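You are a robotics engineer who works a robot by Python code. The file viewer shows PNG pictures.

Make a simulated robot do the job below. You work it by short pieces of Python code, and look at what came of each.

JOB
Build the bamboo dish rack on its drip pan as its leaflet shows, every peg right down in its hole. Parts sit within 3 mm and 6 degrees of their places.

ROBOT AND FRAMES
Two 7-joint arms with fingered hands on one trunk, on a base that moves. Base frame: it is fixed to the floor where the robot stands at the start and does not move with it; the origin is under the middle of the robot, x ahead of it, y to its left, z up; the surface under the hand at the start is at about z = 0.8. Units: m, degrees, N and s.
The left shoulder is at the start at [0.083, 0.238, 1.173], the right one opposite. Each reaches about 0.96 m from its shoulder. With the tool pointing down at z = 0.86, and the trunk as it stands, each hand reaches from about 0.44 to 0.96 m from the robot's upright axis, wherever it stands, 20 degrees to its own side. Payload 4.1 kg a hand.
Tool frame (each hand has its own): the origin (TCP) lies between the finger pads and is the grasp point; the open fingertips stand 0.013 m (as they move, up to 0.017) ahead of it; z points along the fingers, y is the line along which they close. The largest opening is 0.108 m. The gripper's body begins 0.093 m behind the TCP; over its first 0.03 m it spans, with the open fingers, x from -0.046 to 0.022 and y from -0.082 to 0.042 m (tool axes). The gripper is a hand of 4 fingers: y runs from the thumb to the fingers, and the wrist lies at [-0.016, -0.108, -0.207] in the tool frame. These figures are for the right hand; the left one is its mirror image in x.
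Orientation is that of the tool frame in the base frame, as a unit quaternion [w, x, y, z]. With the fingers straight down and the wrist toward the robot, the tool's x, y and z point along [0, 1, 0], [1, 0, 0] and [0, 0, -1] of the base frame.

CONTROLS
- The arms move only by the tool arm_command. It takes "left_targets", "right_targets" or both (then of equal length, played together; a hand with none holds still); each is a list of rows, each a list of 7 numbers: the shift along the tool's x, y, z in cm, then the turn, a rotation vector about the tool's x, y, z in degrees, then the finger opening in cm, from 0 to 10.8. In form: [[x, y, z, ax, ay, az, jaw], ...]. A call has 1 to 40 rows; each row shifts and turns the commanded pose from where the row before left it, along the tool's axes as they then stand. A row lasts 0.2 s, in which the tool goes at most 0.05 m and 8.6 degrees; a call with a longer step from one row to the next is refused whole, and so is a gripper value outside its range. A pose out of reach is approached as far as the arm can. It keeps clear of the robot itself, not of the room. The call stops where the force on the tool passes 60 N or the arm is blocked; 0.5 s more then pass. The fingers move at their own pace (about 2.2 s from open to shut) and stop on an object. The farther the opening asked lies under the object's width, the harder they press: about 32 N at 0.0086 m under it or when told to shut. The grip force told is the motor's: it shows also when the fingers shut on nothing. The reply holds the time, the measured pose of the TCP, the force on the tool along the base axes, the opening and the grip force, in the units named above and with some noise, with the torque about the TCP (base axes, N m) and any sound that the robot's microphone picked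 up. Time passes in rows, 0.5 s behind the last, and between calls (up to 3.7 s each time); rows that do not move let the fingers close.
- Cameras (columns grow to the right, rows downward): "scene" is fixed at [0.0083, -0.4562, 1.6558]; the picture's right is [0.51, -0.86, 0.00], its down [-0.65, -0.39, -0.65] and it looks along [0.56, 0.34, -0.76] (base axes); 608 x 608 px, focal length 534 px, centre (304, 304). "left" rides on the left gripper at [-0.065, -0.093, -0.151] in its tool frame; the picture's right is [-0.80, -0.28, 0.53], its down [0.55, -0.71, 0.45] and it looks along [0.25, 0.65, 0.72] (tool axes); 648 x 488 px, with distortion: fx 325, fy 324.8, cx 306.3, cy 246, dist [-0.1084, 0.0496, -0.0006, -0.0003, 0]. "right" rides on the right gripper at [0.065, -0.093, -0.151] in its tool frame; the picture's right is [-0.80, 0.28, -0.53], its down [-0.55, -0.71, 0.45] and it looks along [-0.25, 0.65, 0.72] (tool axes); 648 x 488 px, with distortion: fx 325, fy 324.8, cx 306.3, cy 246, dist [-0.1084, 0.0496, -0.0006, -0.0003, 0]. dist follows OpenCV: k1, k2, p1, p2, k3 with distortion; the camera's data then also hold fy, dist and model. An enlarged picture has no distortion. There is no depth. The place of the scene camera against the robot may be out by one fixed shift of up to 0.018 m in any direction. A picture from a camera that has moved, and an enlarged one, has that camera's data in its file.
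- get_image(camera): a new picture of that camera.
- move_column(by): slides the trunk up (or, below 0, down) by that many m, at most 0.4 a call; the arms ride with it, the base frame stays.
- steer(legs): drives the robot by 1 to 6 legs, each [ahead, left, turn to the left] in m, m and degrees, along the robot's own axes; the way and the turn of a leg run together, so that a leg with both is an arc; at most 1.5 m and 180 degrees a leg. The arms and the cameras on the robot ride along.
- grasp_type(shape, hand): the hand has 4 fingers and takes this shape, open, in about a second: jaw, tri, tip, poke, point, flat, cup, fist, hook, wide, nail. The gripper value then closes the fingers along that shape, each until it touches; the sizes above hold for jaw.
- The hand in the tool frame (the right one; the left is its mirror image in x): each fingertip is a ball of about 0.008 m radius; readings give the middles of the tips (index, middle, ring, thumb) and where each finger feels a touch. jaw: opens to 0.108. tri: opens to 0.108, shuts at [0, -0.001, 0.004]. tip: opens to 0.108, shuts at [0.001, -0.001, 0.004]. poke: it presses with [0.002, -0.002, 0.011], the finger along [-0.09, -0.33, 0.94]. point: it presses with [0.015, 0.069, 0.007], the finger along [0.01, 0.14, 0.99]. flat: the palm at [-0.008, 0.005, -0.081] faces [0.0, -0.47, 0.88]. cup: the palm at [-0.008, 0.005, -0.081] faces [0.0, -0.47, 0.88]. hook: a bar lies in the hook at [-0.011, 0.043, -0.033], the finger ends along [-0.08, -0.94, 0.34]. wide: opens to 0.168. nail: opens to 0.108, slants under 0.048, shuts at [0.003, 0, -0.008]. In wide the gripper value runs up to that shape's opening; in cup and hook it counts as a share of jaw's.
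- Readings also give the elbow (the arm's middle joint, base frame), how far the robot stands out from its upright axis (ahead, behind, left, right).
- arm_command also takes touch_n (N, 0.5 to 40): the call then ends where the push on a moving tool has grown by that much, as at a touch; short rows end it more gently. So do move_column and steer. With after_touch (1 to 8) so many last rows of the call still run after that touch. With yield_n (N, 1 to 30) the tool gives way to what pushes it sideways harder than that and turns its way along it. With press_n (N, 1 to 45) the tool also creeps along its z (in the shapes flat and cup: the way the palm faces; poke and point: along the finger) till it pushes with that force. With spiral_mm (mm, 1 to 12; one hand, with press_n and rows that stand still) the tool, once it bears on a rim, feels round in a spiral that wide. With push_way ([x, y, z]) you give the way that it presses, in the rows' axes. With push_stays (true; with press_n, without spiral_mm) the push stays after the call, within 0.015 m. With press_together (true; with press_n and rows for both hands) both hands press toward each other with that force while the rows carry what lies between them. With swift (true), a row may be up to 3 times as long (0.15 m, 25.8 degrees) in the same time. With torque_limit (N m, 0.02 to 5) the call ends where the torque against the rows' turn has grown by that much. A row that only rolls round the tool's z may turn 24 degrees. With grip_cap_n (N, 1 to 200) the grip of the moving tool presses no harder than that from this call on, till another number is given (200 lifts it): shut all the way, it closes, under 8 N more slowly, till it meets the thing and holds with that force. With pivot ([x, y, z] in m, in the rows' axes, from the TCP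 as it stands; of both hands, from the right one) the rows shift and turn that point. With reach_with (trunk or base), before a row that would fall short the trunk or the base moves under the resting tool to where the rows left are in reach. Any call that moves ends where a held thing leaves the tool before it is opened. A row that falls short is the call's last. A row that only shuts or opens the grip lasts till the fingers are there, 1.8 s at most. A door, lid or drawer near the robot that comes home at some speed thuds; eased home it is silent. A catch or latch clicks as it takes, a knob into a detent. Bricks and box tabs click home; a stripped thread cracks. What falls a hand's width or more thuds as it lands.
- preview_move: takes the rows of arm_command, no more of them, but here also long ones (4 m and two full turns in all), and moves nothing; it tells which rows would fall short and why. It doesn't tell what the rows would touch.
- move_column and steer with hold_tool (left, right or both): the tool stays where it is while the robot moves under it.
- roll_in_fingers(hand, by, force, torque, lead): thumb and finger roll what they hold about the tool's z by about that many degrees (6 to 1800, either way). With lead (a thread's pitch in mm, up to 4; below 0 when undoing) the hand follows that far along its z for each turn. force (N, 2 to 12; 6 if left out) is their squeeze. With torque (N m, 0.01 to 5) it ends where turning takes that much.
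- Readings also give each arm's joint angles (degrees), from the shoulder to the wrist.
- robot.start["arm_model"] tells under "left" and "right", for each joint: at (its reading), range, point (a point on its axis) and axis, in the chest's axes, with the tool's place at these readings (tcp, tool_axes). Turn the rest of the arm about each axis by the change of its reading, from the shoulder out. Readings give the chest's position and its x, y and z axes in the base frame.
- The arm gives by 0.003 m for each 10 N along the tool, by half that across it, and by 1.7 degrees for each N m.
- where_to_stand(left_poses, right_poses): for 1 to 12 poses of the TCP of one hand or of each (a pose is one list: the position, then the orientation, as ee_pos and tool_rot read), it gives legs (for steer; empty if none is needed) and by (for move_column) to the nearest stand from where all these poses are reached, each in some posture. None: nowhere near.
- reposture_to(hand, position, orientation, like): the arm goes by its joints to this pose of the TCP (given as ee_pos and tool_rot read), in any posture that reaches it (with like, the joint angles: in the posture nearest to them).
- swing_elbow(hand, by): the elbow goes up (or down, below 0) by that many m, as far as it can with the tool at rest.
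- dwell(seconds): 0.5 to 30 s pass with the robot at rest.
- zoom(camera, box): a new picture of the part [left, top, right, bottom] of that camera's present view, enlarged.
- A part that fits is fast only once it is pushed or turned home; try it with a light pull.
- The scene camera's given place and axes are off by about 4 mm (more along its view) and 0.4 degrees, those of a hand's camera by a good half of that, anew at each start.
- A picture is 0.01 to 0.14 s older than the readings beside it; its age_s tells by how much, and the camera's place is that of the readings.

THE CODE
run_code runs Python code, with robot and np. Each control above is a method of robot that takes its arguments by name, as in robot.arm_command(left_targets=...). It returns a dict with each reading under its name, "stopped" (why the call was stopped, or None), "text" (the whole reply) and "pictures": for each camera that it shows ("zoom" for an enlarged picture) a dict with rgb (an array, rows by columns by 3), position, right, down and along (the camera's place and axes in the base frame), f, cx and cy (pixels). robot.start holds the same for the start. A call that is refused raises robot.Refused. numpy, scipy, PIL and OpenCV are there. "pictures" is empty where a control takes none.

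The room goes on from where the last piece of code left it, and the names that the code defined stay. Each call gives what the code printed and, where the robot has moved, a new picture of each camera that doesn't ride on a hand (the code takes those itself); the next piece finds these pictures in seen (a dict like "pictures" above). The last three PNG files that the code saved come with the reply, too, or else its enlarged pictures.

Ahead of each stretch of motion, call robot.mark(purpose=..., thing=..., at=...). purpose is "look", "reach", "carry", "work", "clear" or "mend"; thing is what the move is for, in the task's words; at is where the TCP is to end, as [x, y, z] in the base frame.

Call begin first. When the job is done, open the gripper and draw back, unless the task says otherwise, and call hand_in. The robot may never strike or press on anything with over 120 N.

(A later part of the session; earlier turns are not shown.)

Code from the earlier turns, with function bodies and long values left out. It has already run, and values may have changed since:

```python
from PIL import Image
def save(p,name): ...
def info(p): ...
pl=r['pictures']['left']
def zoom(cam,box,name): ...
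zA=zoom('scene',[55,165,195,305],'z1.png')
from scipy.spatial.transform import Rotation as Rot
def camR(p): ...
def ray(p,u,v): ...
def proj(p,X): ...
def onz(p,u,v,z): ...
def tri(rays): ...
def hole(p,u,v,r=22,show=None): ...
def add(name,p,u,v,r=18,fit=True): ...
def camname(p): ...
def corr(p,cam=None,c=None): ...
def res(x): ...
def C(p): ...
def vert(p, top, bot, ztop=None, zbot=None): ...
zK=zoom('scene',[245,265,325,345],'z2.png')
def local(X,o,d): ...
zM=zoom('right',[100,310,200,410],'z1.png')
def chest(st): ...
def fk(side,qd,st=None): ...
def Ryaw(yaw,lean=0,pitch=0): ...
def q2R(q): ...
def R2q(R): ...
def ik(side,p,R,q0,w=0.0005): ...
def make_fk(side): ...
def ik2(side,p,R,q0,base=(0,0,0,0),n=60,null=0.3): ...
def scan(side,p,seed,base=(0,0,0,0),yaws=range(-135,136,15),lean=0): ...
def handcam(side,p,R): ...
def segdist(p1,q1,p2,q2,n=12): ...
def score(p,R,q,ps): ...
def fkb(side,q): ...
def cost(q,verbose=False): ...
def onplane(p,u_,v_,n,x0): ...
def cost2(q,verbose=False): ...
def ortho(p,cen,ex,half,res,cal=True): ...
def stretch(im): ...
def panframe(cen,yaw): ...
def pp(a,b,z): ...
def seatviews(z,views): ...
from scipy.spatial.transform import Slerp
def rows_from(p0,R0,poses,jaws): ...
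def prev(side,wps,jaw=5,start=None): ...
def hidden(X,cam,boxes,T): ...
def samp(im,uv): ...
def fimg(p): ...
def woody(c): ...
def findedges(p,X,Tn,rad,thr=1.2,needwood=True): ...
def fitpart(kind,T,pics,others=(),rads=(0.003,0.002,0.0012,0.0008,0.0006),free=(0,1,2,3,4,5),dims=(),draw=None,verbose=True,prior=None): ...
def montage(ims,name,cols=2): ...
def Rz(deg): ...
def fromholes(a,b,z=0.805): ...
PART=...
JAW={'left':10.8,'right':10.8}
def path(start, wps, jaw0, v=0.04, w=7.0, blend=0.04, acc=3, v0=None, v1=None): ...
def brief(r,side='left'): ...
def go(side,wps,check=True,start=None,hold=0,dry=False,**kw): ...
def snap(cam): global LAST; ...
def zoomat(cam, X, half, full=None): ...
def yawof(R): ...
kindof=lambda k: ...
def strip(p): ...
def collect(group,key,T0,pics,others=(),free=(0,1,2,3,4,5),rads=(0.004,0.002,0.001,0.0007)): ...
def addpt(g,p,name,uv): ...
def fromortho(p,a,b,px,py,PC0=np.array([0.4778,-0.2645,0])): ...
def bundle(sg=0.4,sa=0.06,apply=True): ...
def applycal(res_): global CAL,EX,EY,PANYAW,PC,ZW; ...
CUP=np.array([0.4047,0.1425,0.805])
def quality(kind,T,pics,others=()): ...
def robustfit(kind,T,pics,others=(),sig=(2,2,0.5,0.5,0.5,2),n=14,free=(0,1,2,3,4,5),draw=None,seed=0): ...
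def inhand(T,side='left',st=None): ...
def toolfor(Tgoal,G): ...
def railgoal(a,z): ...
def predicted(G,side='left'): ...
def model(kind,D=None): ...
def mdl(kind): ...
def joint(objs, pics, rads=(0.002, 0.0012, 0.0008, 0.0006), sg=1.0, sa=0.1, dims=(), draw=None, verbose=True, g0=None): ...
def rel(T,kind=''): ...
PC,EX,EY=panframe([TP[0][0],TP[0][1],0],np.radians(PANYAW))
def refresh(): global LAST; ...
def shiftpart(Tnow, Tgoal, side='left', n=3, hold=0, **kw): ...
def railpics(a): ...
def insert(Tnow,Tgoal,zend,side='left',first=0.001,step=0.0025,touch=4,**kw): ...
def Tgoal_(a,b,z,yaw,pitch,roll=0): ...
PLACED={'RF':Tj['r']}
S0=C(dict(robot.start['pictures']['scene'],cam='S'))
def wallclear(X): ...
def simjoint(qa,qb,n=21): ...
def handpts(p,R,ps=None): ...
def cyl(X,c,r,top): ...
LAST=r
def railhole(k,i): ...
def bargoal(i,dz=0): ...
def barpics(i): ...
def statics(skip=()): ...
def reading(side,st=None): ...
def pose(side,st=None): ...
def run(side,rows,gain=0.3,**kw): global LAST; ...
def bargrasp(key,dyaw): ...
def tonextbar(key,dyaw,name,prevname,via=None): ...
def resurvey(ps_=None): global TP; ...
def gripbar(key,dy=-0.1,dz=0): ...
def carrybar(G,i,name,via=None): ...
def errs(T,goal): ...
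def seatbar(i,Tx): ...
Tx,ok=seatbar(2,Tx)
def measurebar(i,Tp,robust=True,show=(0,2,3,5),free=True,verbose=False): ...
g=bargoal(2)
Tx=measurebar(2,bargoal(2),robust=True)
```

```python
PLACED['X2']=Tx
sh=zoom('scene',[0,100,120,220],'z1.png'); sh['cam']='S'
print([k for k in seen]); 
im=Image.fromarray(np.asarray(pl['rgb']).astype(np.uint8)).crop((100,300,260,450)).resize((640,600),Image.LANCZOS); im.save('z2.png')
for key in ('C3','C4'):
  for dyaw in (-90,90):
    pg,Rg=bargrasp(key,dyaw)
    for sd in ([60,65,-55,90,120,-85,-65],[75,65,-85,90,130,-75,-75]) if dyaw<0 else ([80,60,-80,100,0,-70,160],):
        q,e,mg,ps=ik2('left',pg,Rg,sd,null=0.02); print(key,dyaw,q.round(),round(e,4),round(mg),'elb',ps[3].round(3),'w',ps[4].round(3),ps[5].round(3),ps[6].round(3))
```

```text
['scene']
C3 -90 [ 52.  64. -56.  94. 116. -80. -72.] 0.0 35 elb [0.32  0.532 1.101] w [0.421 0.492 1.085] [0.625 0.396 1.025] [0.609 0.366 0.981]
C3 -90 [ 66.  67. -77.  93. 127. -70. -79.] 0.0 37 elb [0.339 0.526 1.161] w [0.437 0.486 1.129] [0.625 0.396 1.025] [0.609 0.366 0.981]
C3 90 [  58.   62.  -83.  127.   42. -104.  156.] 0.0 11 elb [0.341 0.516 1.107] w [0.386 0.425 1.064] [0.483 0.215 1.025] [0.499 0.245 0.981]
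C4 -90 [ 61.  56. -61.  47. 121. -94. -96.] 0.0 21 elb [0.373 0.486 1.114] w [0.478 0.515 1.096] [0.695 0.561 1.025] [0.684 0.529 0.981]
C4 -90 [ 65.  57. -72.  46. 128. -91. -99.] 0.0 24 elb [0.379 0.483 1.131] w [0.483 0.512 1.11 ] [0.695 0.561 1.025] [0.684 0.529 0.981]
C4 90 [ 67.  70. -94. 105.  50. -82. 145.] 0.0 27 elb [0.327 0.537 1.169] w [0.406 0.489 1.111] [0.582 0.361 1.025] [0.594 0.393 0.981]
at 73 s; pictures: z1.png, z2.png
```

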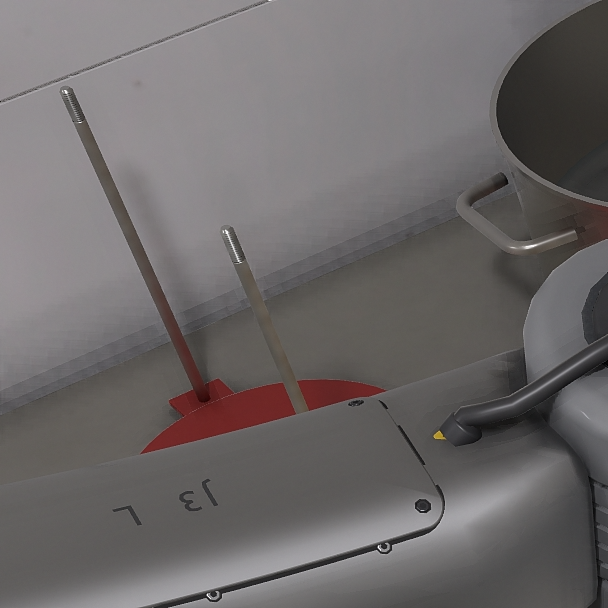

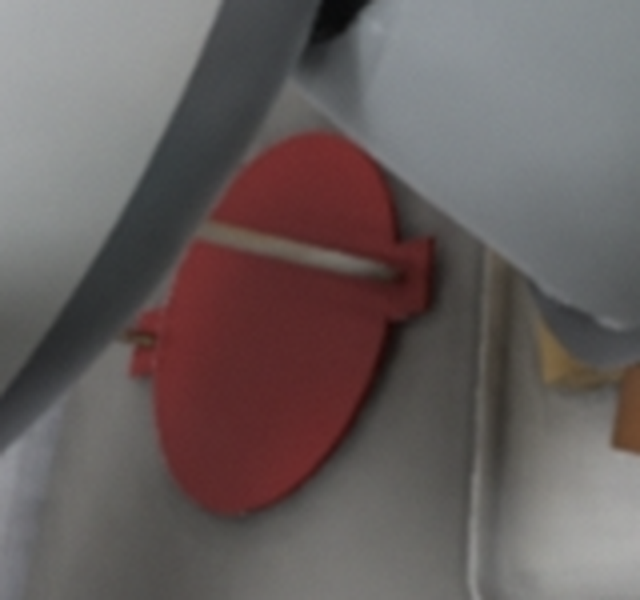

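```python
q=C(sh); pl['cam']='L'
bn=onz(C(pl),200,368.3,0.806); bf=onz(q,203,397,0.806); print(bn,onz(S0,68,207,0.806),bf)
tn=tri([ray(q,226,228),(bn,np.array([0,0,1.]))]); tf=tri([ray(q,66,88),(bf,np.array([0,0,1.]))]); print(tn,tf)
RODS=[(bn,np.r_[bn[:2],tn[0][2]]),(bf,np.r_[bf[:2],tf[0][2]])]
def armcaps(p,R,ps): return [(ps[3],ps[4],0.06),(ps[4],ps[5],0.052),(ps[5],ps[6],0.055),(ps[6],p+R@[0.012,-0.03,-0.12],0.045)]
for key,dyaw,sd,lean,pit in (('C3',-90,[60,65,-55,90,120,-85,-65],-8,0),('C4',-90,[60,65,-55,90,120,-85,-65],-8,0),('C4',-90,[80,65,-95,90,130,-85,-65],-8,0),('C4',90,[80,60,-80,100,0,-70,160],-8,0)):
    pg,Rg=bargrasp(key,dyaw); q_,e,mg,ps=ik2('left',pg,Rg,sd,null=0.02)
    print(key,dyaw,q_.round(),[round(min(segdist(a,b,*rod,40)-r_ for a,b,r_ in armcaps(pg,Rg,ps)),3) for rod in RODS])
```

```text
[0.6021 0.5615 0.806 ] [0.5965 0.5643 0.806 ] [0.6407 0.7141 0.806 ]
(array([0.6016, 0.5617, 0.978 ]), [0.0005203250692652697, 0.0005203250692653588]) (array([0.641 , 0.714 , 0.9787]), [0.00028585971924831777, 0.0002858597192482099])
C3 -90 [ 52.  64. -56.  94. 116. -80. -72.] [np.float64(0.104), np.float64(0.252)]
C4 -90 [ 61.  56. -61.  47. 121. -94. -96.] [np.float64(0.023), np.float64(0.114)]
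C4 -90 [ 66.  57. -73.  46. 129. -91. -99.] [np.float64(0.028), np.float64(0.114)]
C4 90 [ 67.  70. -94. 105.  50. -82. 145.] [np.float64(0.081), np.float64(0.235)]
at 73 s; pictures: none, as the robot has not moved
```

```python
def bargrasp(key,dyaw):
    T=PART[key]; yw=yawof(T[1])+dyaw-3.6; return np.r_[T[0][:2],0.8235]-Ryaw(yw)[:,0]*0.005+Ryaw(yw)[:,1]*0.0005,Ryaw(yw,-7)
tonextbar('C3',-90,'third crossbar','second crossbar',via=[(np.array([0.56,0.08,0.905]),Ryaw(-107,-8),4.2)])
resurvey()
```

```text
t 74.2 stop None pos [ 0.4609 -0.3043  0.8336] yaw -107.36 z [-0.164  0.035 -0.986] F [-0.5, -0.2, 0.5] T [0.0, -0.02, -0.01] w 0.0322 grip 0.0 q [88.0, 1.2, -85.2, 74.5, 112.3, -45.0, -27.0]
    left_mean force: [0.52, -0.03, 1.0]
    right_mean force: [-0.04, -0.12, 0.04]
    left joints allow a turn about the tool's z of: [30.0, -20.0]
   reading-cmd mm [-1.1 -0.2  1. ]
t 78.8 stop None pos [0.552  0.3076 0.8222] yaw -108.55 z [-0.122  0.036 -0.992] F [0.5, -0.1, -0.1] T [0.04, -0.02, -0.01] w 0.0395 grip 0.1 q [65.4, 67.4, -77.3, 93.4, 127.2, -69.4, -79.8]
    left joints allow a turn about the tool's z of: [120.0, -50.0]
   reading-cmd mm [ 2.8  1.1 -1.3]
   rows 21 err mm [ 0.84  0.34 -0.39] deg [-0.05  0.1  -0.07]
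score 197
bar [0.5524 0.305  0.8046] yaw -14.91 pitch 0.00 roll 0.00 n [171] med 0.15 mm 
bar [0.5541 0.3052 0.8046] yaw -14.69 pitch 0.00 roll 0.00 n [197] med 0.04 mm 
was [0.5541 0.3054 0.8046] in tool [0.0012 0.0024 0.0001]
S0:pan:66/0.11 S0:RN:111/0.10 S0:X3:145/0.03 S0:X2:111/0.02 S1:pan:35/0.08 S1:RF:5/0.03 S1:RN:196/0.10 S1:X2:20/0.04 S2:pan:82/0.07 S2:RF:122/0.11 S2:X3:142/0.02 S2:X2:121/0.02 S3:pan:35/0.08 S3:RF:196/0.11 S3:RN:6/0.05 S3:X2:31/0.02
   pan a 0.08 b -0.05 z 814.17 | yaw 0.01 pitch 0.00 roll 0.00
   RF a 75.35 b -0.24 z 806.40 | yaw 89.98 pitch 0.00 roll 0.00
   RN a -74.66 b -0.26 z 806.40 | yaw 89.94 pitch 0.00 roll 0.00
   X3 a -0.09 b -104.72 z 819.70 | yaw -0.01 pitch 0.00 roll 0.00
   X2 a -0.12 b -35.52 z 819.70 | yaw -0.08 pitch 0.00 roll 0.00
0 a 0.42 b 104.75 z 819.50 | yaw 0.01 pitch 0.00 roll 0.00 149.93
1 a 0.37 b 34.75 z 819.50 | yaw 0.01 pitch 0.00 roll 0.00 149.98
2 a 0.32 b -35.25 z 819.50 | yaw 0.01 pitch 0.00 roll 0.00 150.03
3 a 0.27 b -105.25 z 819.50 | yaw 0.01 pitch 0.00 roll 0.00 150.08
at 79 s; pictures: scene, o.png
```

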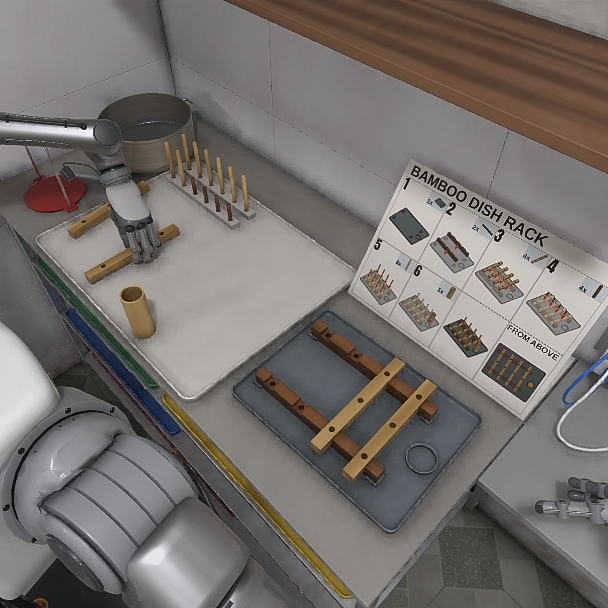

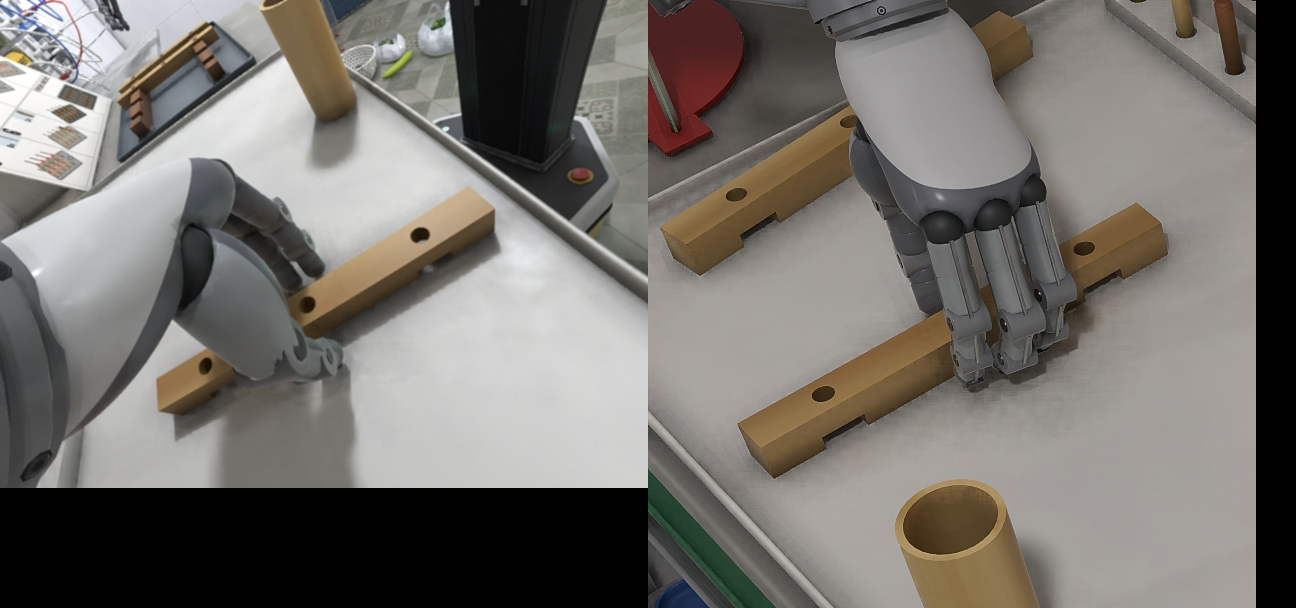

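```python
def gripbar(key,dy=-0.1,dz=0,dx=0):
    T=PART[key]; r=run('left',[[dx,dy,dz,0,0,0,3.4],[0,0,0,0,0,0,0]],grip_cap_n=20)
    assert 0.012<r['left_gripper_width']<0.024
    s1=zoomat('scene',T[0]+[0,0,0.02],0.15)
    Ta=robustfit('bar',T,[s1],free=(0,1,5),n=6)
    if Ta[1][:,0]@pose('left')[1][:,0]<0: Ta=(Ta[0],Ta[1]@Rz(180))
    G=inhand(Ta); print(G[0],np.degrees(np.arctan2(G[1][1,0],G[1][0,0]))); return G
G=gripbar('C3',0.3,0,-0.3)
def sweep(G,wps,L=0.115,**kw):
    poses,_=path(pose('left'),wps,0,**kw); out={}
    for k,(xy,top,r_) in {'cup':(CUP,0.915,0.024),'D1':((0.756,0.187),0.865,0.005),'D4':((0.791,0.32),0.865,0.005),'B1':((0.803,0.174),0.92,0.005),'F6':((0.815,0.409),0.92,0.005),'rod':(RODS[0][0],0.98,0.004)}.items():
        a=np.array([xy[0],xy[1],0.8]); b=np.array([xy[0],xy[1],top])
        out[k]=round(float(min(segdist(p+R@G[0]-L*R@G[1][:,0],p+R@G[0]+L*R@G[1][:,0],a,b,30) for p,R in poses))-r_-0.012,3)
    print(len(poses),out); return min(out.values())
via=[(np.array([0.605,0.14,0.89]),Ryaw(-107,-7),0)]
pT,RT=pose('left'); pH,RH=toolfor(bargoal(1,0.0215),G)
assert sweep(G,[(pT+[0,0,0.06],RT,0)]+via+[(pH+[0,0.005,0.04],RH,0),(pH,RH,0)],v=0.038,blend=[0.04,0.1,0.035])>0.025
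Tx=carrybar(G,1,'third crossbar',via); print(errs(Tx,bargoal(1)).round(2))
```

```text
t 80.3 stop None pos [0.5476 0.3046 0.8228] yaw -108.44 z [-0.118  0.035 -0.992] F [-0.6, 0.1, -0.2] T [-0.01, 0.01, -0.03] w 0.0192 grip 10.7 q [65.4, 67.7, -77.3, 94.4, 127.0, -69.0, -79.3]
    left_touch: [-, [0.0088, 0.0062, 0.0043], [0.0273, 0.005, 0.0013], [0.0021, -0.0164, 0.003]]
    left joints allow a turn about the tool's z of: [130.0, -50.0]
   reading-cmd mm [ 1.3 -0.3 -0.7]
score 342
bar [0.5545 0.3068 0.8046] yaw -14.91 pitch 0.00 roll 0.00 n [197] med 0.03 mm 
[ 0.0091 -0.0044  0.0177] -3.518259390979146
20 {'cup': 0.043, 'D1': 0.04, 'D4': 0.116, 'B1': 0.082, 'F6': 0.182, 'rod': 0.242}
t 84.8 stop None pos [ 0.4726 -0.2391  0.8592] yaw -105.76 z [-0.121  0.029 -0.992] F [-0.4, -0.4, -1.5] T [-0.03, 0.0, 0.01] w 0.0139 grip 20.3 q [89.0, 13.0, -87.6, 90.2, 106.7, -40.7, -19.6]
    left_touch: [[-0.0094, 0.0086, 0.004], [0.0088, 0.0065, 0.0045], [0.0265, 0.0047, 0.001], [0.0008, -0.0139, 0.0032]]
    left joints allow a turn about the tool's z of: [70.0, -10.0]
   reading-cmd mm [-1.3 -0.8 -0.5]
   rows 20 err mm [-0.38 -0.24 -0.16] deg [-0.05  0.03 -0.04]
pred a 0.05 b 34.41 z 840.84 | yaw -0.03 pitch 0.02 roll -0.05
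score 625
bar [ 0.4792 -0.2377  0.8402] yaw -9.97 pitch -0.92 roll 0.08 n [143, 84, 75, 74] med 0.04 mm 
   pan a 0.10 b 0.00 z 814.17 | yaw 0.00 pitch 0.00 roll 0.00
   RF a 75.33 b -0.19 z 806.40 | yaw 89.99 pitch 0.00 roll 0.00
   RN a -74.65 b -0.25 z 806.40 | yaw 89.95 pitch 0.00 roll 0.00
   X3 a -0.07 b -104.61 z 819.70 | yaw -0.01 pitch 0.00 roll 0.00
   X2 a -0.15 b -35.45 z 819.70 | yaw -0.08 pitch 0.00 roll 0.00
   x a -1.91 b 32.30 z 840.93 | yaw 2.18 pitch -0.96 roll 0.10
   goal a 0.36 b 34.78 z 819.50 | yaw 0.02 pitch 0.00 roll 0.00
[-2.27 -2.48 21.43 -0.09 -0.96  2.16]
at 85 s; pictures: scene, o.png
```

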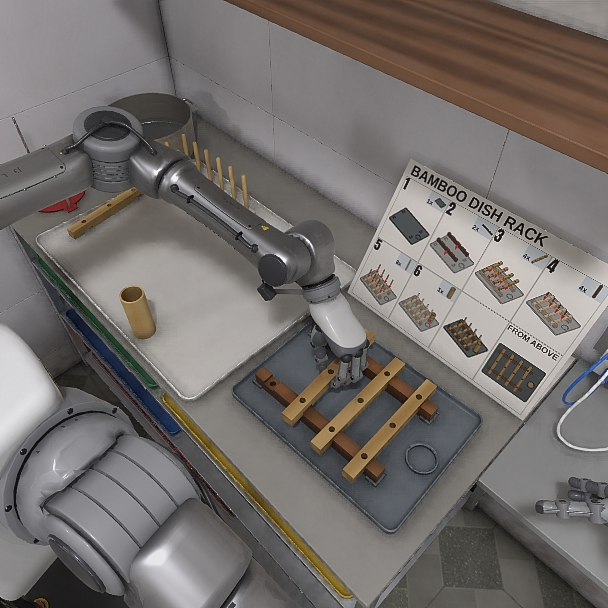

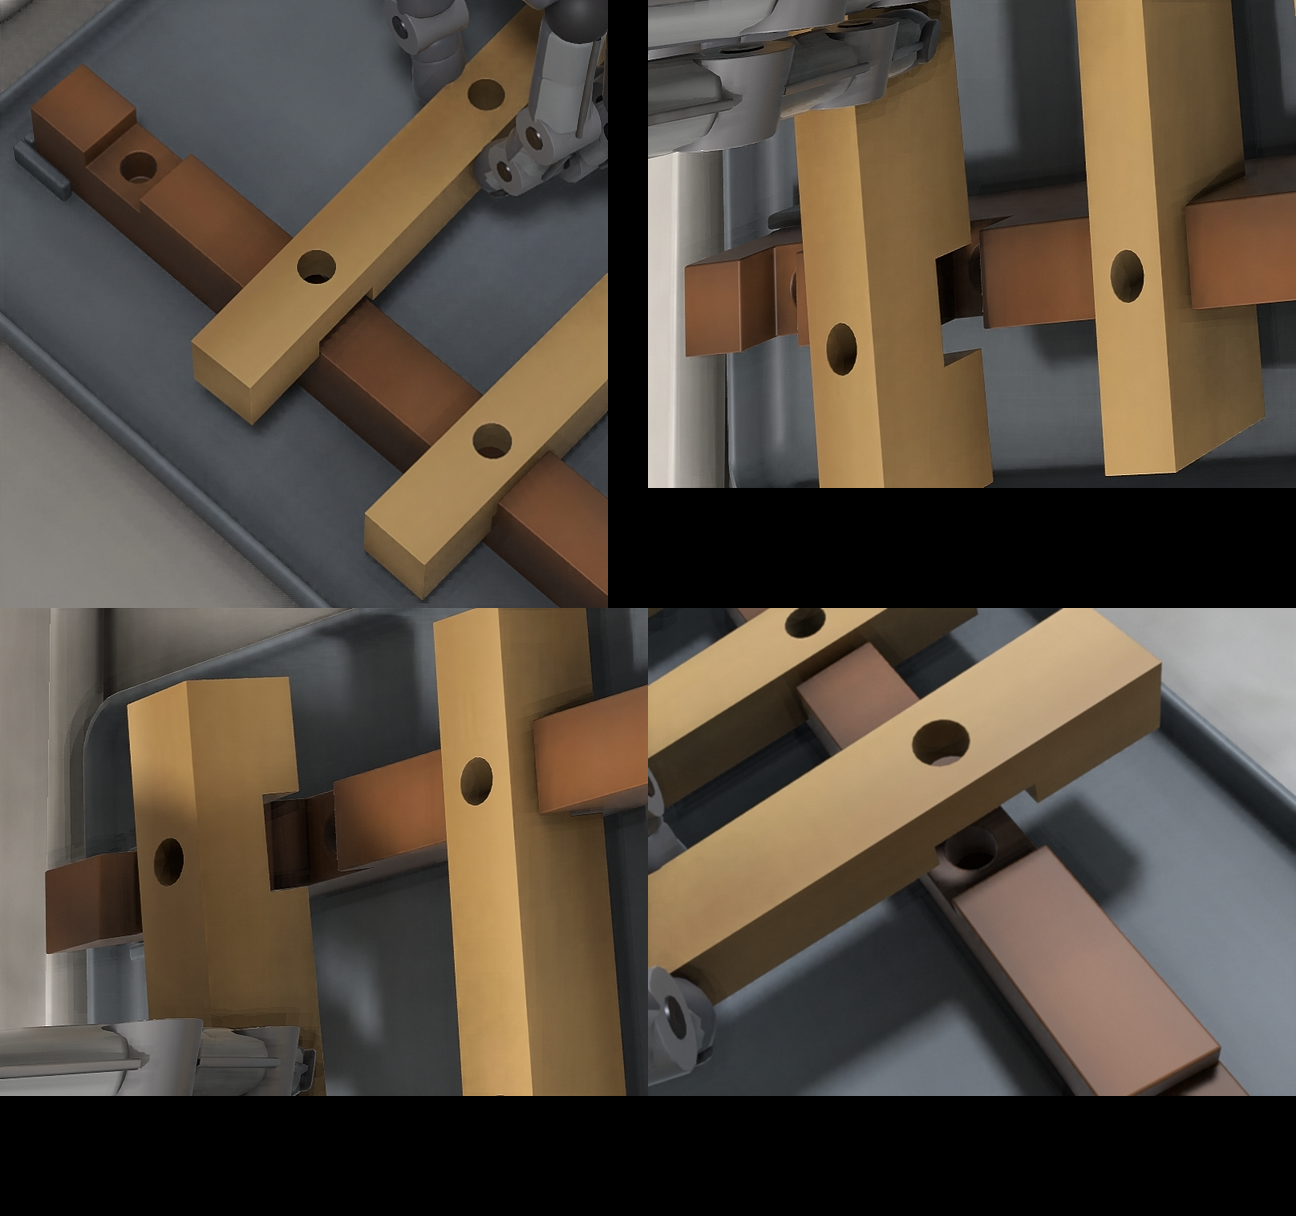

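```python
def shiftlead(Tnow,Tgoal,side='left',**kw):
    G=inhand(Tnow,side); p0,R0=pose(side); sl=Slerp([0,1],Rot.from_matrix([Tnow[1],Tgoal[1]])); d=Tgoal[0]-Tnow[0]
    poses=[toolfor((Tnow[0]+d*np.array([h,h,v]),sl(h).as_matrix()),G) for h,v in ((0.55,0.08),(1,0.33),(1,0.78),(1,1))]
    run(side,rows_from(p0,R0,poses,[JAW[side]]*4),**kw); return G
def seatbar(i,Tx):
    shiftlead(Tx,bargoal(i,0.0103))
    Tx=measurebar(i,bargoal(i,0.0103),robust=False); e=errs(Tx,bargoal(i)); print('errs',e.round(2))
    if np.abs(e[:2]).max()>1.6 or np.abs(e[3:]).max()>1.0: return Tx,False
    g=bargoal(i); G=insert(Tx,(g[0]+EX*0.0002,g[1]),g[0][2]-0.0015,first=0.0,touch=8)
    Tp=bargoal(i,max(0,predicted(G)[0][2]-bargoal(i)[0][2])); Tx=measurebar(i,Tp,robust=True); e=errs(Tx,bargoal(i)); print('errs',e.round(2))
    return Tx,bool(e[2]<1.0 and np.abs(e[3:5]).max()<0.5)
Tx,ok=seatbar(1,Tx); print(ok)
```

```text
t 86.1 stop None pos [ 0.4777 -0.237   0.8491] yaw -108.20 z [-0.137  0.038 -0.99 ] F [0.3, -1.0, -0.8] T [0.0, -0.03, 0.04] w 0.0142 grip 20.4 q [86.7, 11.8, -85.7, 86.5, 109.2, -44.5, -25.7]
    left_touch: [[-0.0085, 0.0093, 0.004], [0.0102, 0.0066, 0.0033], [0.0271, 0.0055, 0.0007], [0.0017, -0.0141, 0.0028]]
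    left joints allow a turn about the tool's z of: [60.0, -10.0]
   reading-cmd mm [ 1.2 -0.6  0.6]
   pan a 0.10 b 0.00 z 814.17 | yaw 0.00 pitch 0.00 roll 0.00
   RF a 75.34 b -0.36 z 806.40 | yaw 89.98 pitch 0.00 roll 0.00
   RN a -74.65 b -0.35 z 806.40 | yaw 89.95 pitch 0.00 roll 0.00
   X3 a -0.08 b -104.61 z 819.70 | yaw -0.01 pitch 0.00 roll 0.00
   X2 a -0.14 b -35.46 z 819.70 | yaw -0.07 pitch 0.00 roll 0.00
   x a 1.77 b 35.26 z 830.32 | yaw -0.07 pitch 1.06 roll -0.09
   goal a 0.37 b 34.65 z 819.50 | yaw -0.01 pitch 0.00 roll 0.00
errs [ 1.4   0.62 10.82  0.14  1.06 -0.07]
False
at 86 s; pictures: scene, o.png
```

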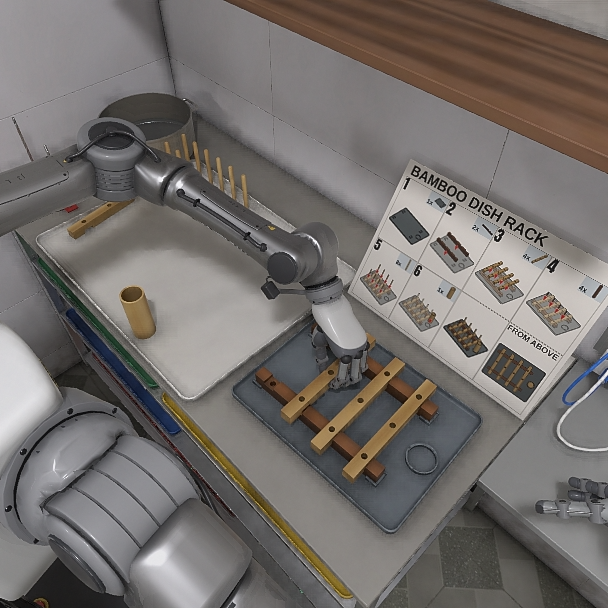

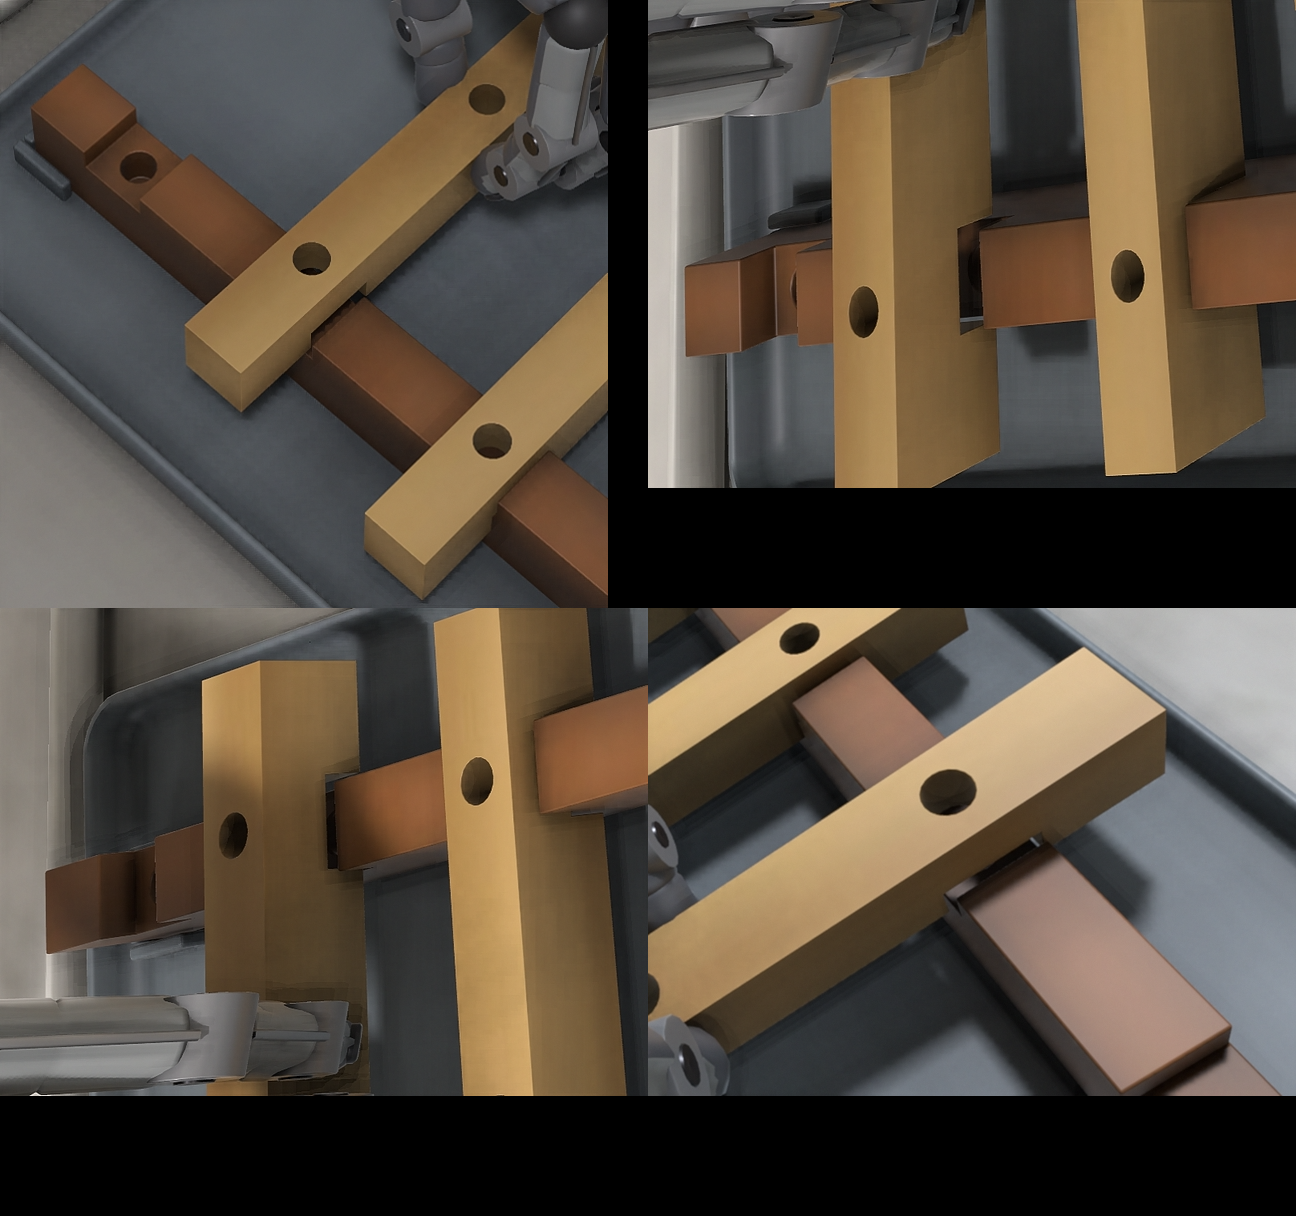

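```python
g=bargoal(1); G=insert(Tx,(g[0]+EX*0.0001,g[1]),g[0][2]-0.0015,first=0.0,touch=8)
Tp=bargoal(1,max(0,predicted(G)[0][2]-bargoal(1)[0][2])); Tx=measurebar(1,Tp,robust=True); print(errs(Tx,bargoal(1)).round(2))
```

```text
t 88.0 stop None pos [ 0.4756 -0.2365  0.8388] yaw -108.08 z [-0.118  0.033 -0.992] F [0.5, -0.1, 2.5] T [-0.06, -0.01, 0.01] w 0.0147 grip 19.9 q [86.1, 11.7, -87.0, 87.4, 107.0, -42.7, -24.7]
    left_touch: [[-0.0097, 0.0095, 0.0039], [0.0096, 0.0068, 0.0037], [0.028, 0.0051, 0.0012], [0.0001, -0.0145, 0.0031]]
    left joints allow a turn about the tool's z of: [60.0, -10.0]
   reading-cmd mm [0.5 0.4 2.5]
   part by readings a 0.58 b 34.77 z 818.76 | yaw -0.07 pitch 0.00 roll -0.04
score 597
bar [ 0.4817 -0.2351  0.819 ] yaw -12.38 pitch 0.03 roll 0.06 n [133, 80, 68, 66] med 0.04 mm 
   pan a 0.12 b -0.00 z 814.17 | yaw -0.00 pitch 0.00 roll 0.00
   RF a 75.09 b -0.11 z 806.40 | yaw 90.02 pitch 0.00 roll 0.00
   RN a -74.94 b -0.09 z 806.40 | yaw 89.99 pitch 0.00 roll 0.00
   X3 a -0.25 b -104.34 z 819.70 | yaw -0.01 pitch 0.00 roll 0.00
   X2 a -0.35 b -35.18 z 819.70 | yaw -0.07 pitch 0.00 roll 0.00
   x a -0.06 b 35.35 z 819.75 | yaw -0.21 pitch 0.01 roll 0.11
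   goal a 0.07 b 34.90 z 819.50 | yaw -0.01 pitch 0.00 roll 0.00
[-0.13  0.45  0.25  0.11 -0.02 -0.2 ]
at 88 s; pictures: scene, o.png
```

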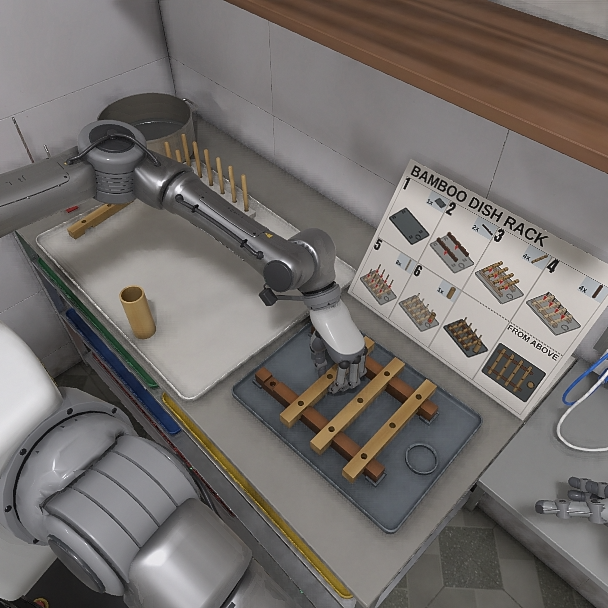

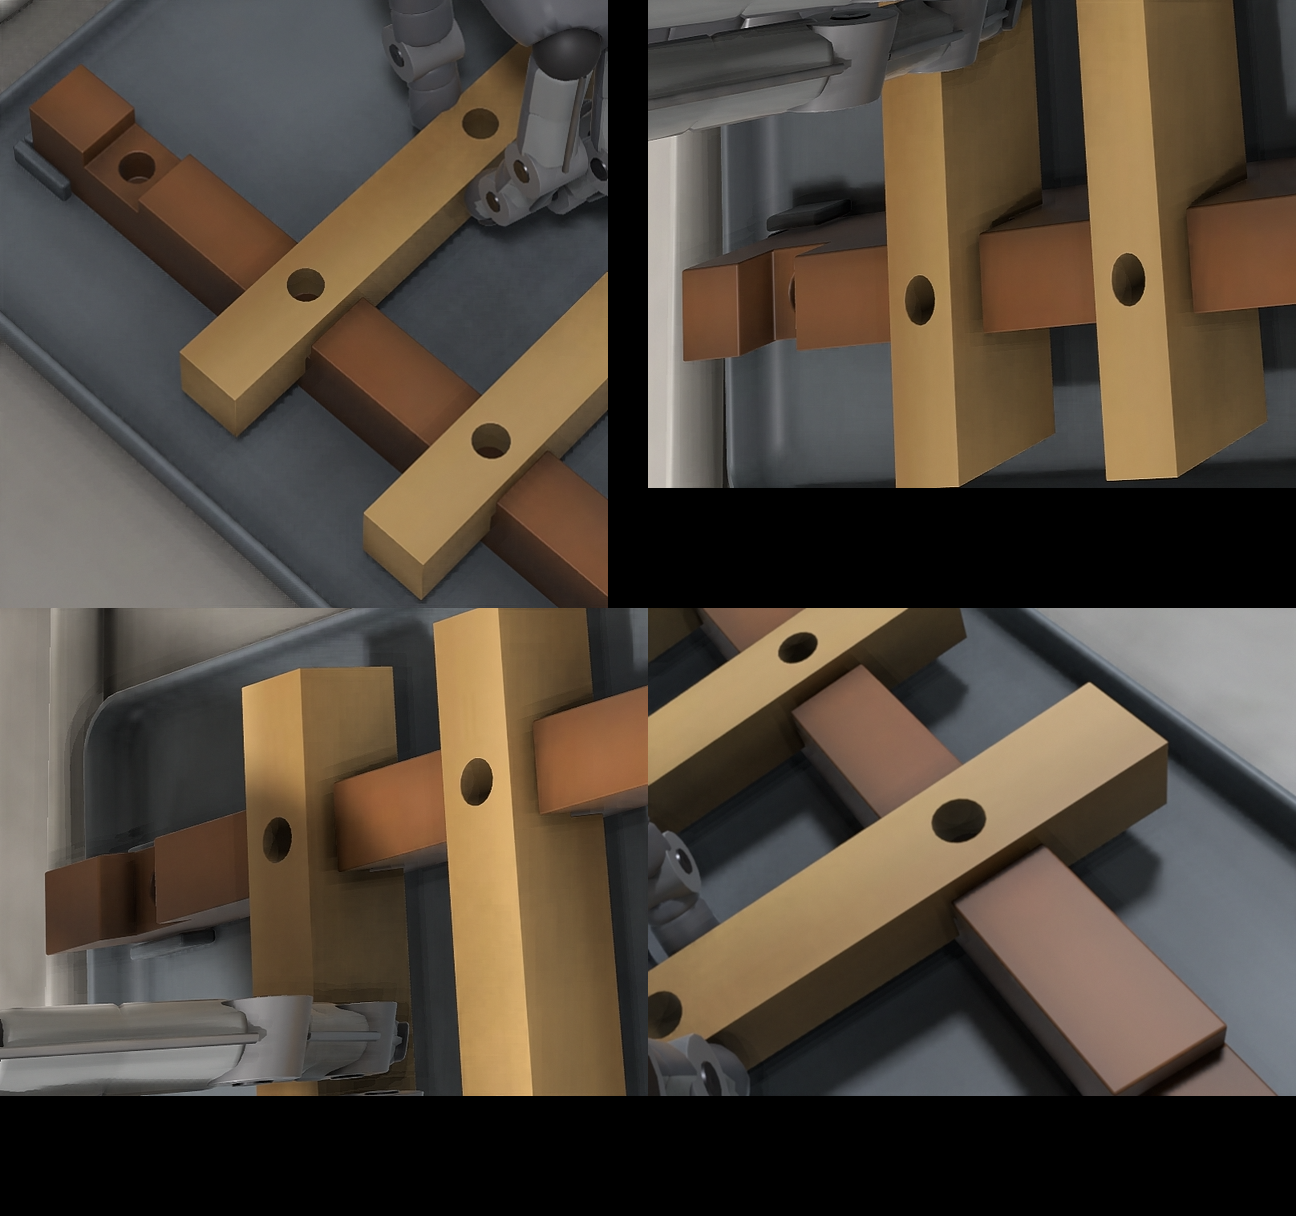

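```python
PLACED['X1']=Tx
PEGS={'B1':(0.8030,0.1735,0.918),'B2':(0.8145,0.218,0.918),'B3':(0.826,0.2625,0.918),'B4':(0.838,0.307,0.918),'B5':(0.8495,0.3515,0.918),'B6':(0.861,0.396,0.918),'D1':(0.7552,0.1865,0.863),'D2':(0.7667,0.231,0.863),'D3':(0.7785,0.2755,0.863),'D4':(0.7903,0.32,0.863),'F5':(0.802,0.3645,0.918),'F6':(0.8137,0.409,0.918)}
def armcheck(wps,start=None,q0=None,obst=None,**kw):
    poses,_=path(start or pose('left'),wps,0,**kw); q_=np.array(LAST['left_joint angles'] if q0 is None else q0,float); out={}; mm=99
    obst=obst or {'cup':(CUP,0.915,0.024),'rod':(RODS[0][0],0.98,0.004),'pot':((0.865,0.54),0.92,0.115),**{k:(v,v[2],0.005) for k,v in PEGS.items() if k in('B1','D1','F5','F6')}}
    for p,R in poses:
        q_,e,mg,ps=ik2('left',p,R,q_,null=0.03,n=16); mm=min(mm,mg if e<0.002 else -1)
        for k,(xy,top,r0) in obst.items():
            a=np.array([xy[0],xy[1],0.8]); b=np.array([xy[0],xy[1],top]); 
            d=min([cyl(X,a,r0,top)-r_ for X,r_ in handpts(p,R)]+[min(cyl(x+(y-x)*s,a,r0,top) for s in np.linspace(0,1,12))-r_ for x,y,r_ in armcaps(p,R,ps)])
            out[k]=round(min(out.get(k,9),float(d)),3)
        out['shelf']=round(min(out.get('shelf',9),*[float(np.hypot(max(0,wallclear(X)-0.26),max(0,1.33-X[2])))-0.07 for X in ps[3:]]),3)
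    print(len(poses),'rows; joint margin',round(mm),'end q',q_.round(),out); return q_
pg,Rg=bargrasp('C4',90); p0,R0=pose('left')
via=[(np.array([0.58,0.08,0.90]),Ryaw(-10,-7),4.2)]
wps=[(p0+[0,0,0.06],R0,4.0)]+via+[(pg+[0,0,0.07],Rg,4.2),(pg,Rg,4.2)]
qe=armcheck(wps,v=0.042,w=8,blend=[0.04,0.1,0.04]); go('left',wps,v=0.042,w=8,blend=[0.04,0.1,0.04],dry=True)
```

```text
30 rows; joint margin 14 end q [ 58.  69. -80. 104.  47. -88. 139.] {'cup': 0.106, 'rod': 0.036, 'pot': 0.087, 'B1': 0.145, 'D1': 0.107, 'F5': 0.108, 'F6': 0.126, 'shelf': 0.172}
30 every row is in reach
left fingertips at the last pose, as now bent (base frame): [[0.653, 0.472, 0.819], [0.635, 0.474, 0.817], [0.617, 0.475, 0.818], [0.639, 0.441, 0.819]]
at 88 s; pictures: scene
```

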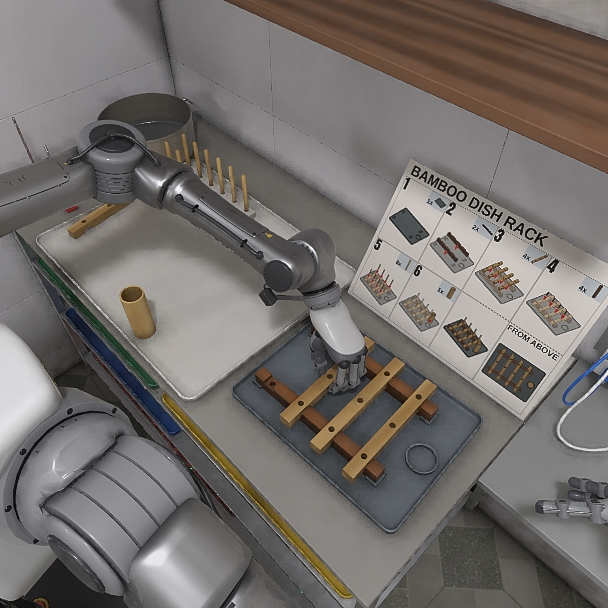

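```python
sr_=zoomat('scene',[0.56,0.48,0.82],0.08); save(sr_,'z1.png')
T=PART['C4']; n4=T[1][:,1]
for z in (0.812,0.817,0.822):
    A=[onz(C(zA),*c,z) for c in [(2,270),(110,215),(400,62),(495,24)]]; B=[onz(C(pl),*c,z) for c in [(219,380),(219,440)]]
    print(z,[((x-T[0])@T[1])[:2].round(3).tolist() for x in A],[((x-T[0])@T[1])[:2].round(3).tolist() for x in B])
```

```text
0.812 [[-0.12, 0.053], [-0.056, 0.044], [0.136, 0.022], [0.197, 0.005]] [[-0.08, 0.053], [-0.155, 0.058]]
0.817 [[-0.123, 0.047], [-0.059, 0.038], [0.133, 0.016], [0.193, -0.001]] [[-0.082, 0.048], [-0.156, 0.053]]
0.822 [[-0.125, 0.041], [-0.061, 0.032], [0.129, 0.01], [0.188, -0.007]] [[-0.084, 0.043], [-0.157, 0.048]]
at 88 s; pictures: z1.png
```

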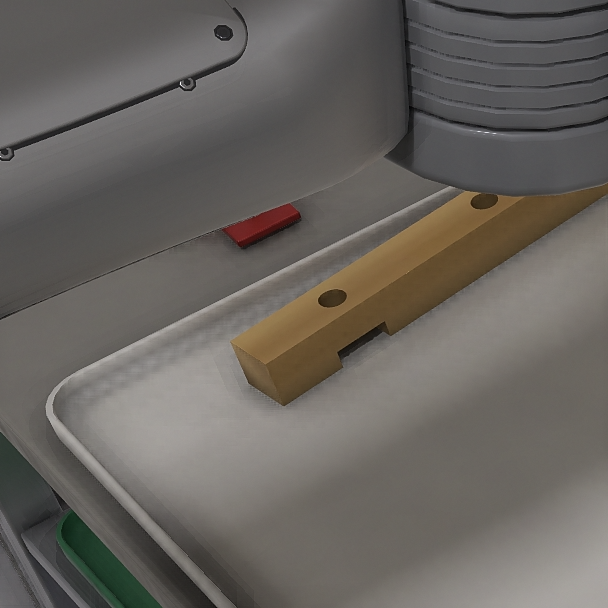

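```python
for z in (0.810,0.813,0.816,0.819,0.822):
    a,b=[onz(C(zK),*c,z) for c in [(160,603),(600,272)]]; d=(b-a)/np.linalg.norm(b-a); n=np.array([-d[1],d[0],0])
    c=[onz(C(zM),*c,z) for c in [(5,266),(320,5)]]
    A=[onz(C(sr_),*c,z) for c in [(90,368),(440,194)]]; A=np.array([((x-T[0])@T[1])[:2] for x in A])
    print(z,[round((x-a)@n*1e3,1) for x in c],A.round(4).tolist(),'at mid',np.polyval(np.polyfit(A[:,0],A[:,1],1),[-0.025,0,0.01]).round(4))
```

```text
0.81 [np.float64(-1.4), np.float64(-1.6)] [[-0.1495, 0.0604], [0.0023, 0.0369]] at mid [0.0411 0.0372 0.0357]
0.813 [np.float64(-0.0), np.float64(-0.2)] [[-0.1509, 0.0567], [0.0004, 0.0333]] at mid [0.0372 0.0333 0.0318]
0.816 [np.float64(1.4), np.float64(1.2)] [[-0.1523, 0.053], [-0.0015, 0.0296]] at mid [0.0332 0.0294 0.0278]
0.819 [np.float64(2.8), np.float64(2.6)] [[-0.1536, 0.0492], [-0.0034, 0.026]] at mid [0.0293 0.0254 0.0239]
0.822 [np.float64(4.2), np.float64(4.0)] [[-0.155, 0.0455], [-0.0053, 0.0223]] at mid [0.0254 0.0215 0.0199]
at 88 s; pictures: none, as the robot has not moved
```

```python
pg[2]=0.8245
robot.mark(purpose='clear',thing='third crossbar',at=(p0+[0,0,0.05]).tolist())
run('left',[[0,0,0,0,0,0,3.4]])
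p0,R0=pose('left'); robot.mark(purpose='reach',thing='fourth crossbar',at=pg.tolist())
wps=[(p0+[0,0,0.06],R0,3.6),(via[0][0],via[0][1],3.6),(pg+[0,0,0.07],Rg,3.6),(pg+[0,0,0.022],Rg,3.6)]
r=go('left',wps,v=0.042,w=8,blend=[0.04,0.1,0.03])
l3=snap('left'); s1=zoomat('scene',T[0]+[0,0,0.03],0.15); montage([l3,s1],'o.png')
Tb=robustfit('bar',T,[l3],free=(0,1,5),n=6); Ta=fitpart('bar',T,[s1],free=(0,1,5)); p,R=reading('left'); Rv=Ryaw(yawof(T[1])+90); print('was',T[0],'rel tool',Rv.T@(Tb[0]+[0,0,0.0174]-p))
```

```text
t 89.3 stop None pos [ 0.475  -0.2364  0.8373] yaw -107.96 z [-0.122  0.033 -0.992] F [0.4, -0.6, 0.1] T [-0.03, 0.01, 0.01] w 0.0352 grip 0.0 q [86.1, 11.6, -87.1, 87.4, 107.0, -42.7, -24.7]
    left_mean force: [0.14, -0.32, 0.65]
    right_mean force: [-0.17, 0.22, -0.13]
    left joints allow a turn about the tool's z of: [60.0, -10.0]
   reading-cmd mm [-0.3  0.4  0.3]
t 95.5 stop None pos [0.642  0.4608 0.8452] yaw 80.68 z [ 0.118 -0.022 -0.993] F [0.4, 0.0, -0.8] T [-0.04, 0.03, 0.0] w 0.037 grip 0.0 q [62.1, 70.6, -84.2, 105.9, 49.2, -87.3, 141.1]
    left joints allow a turn about the tool's z of: [360.0, -50.0]
   reading-cmd mm [-1.9  0.3 -1.3]
   rows 29 err mm [-0.56  0.09 -0.39] deg [-0.03  0.03  0.06]
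score 186
bar [0.6373 0.463  0.8046] yaw -6.03 pitch 0.00 roll 0.00 n [184] med 0.19 mm 
bar [0.6388 0.4608 0.8046] yaw -5.92 pitch 0.00 roll 0.00 n [234] med 0.05 mm 
was [0.6388 0.4609 0.8046] rel tool [0.0049 0.0017 0.0232]
at 96 s; pictures: scene, o.png
```

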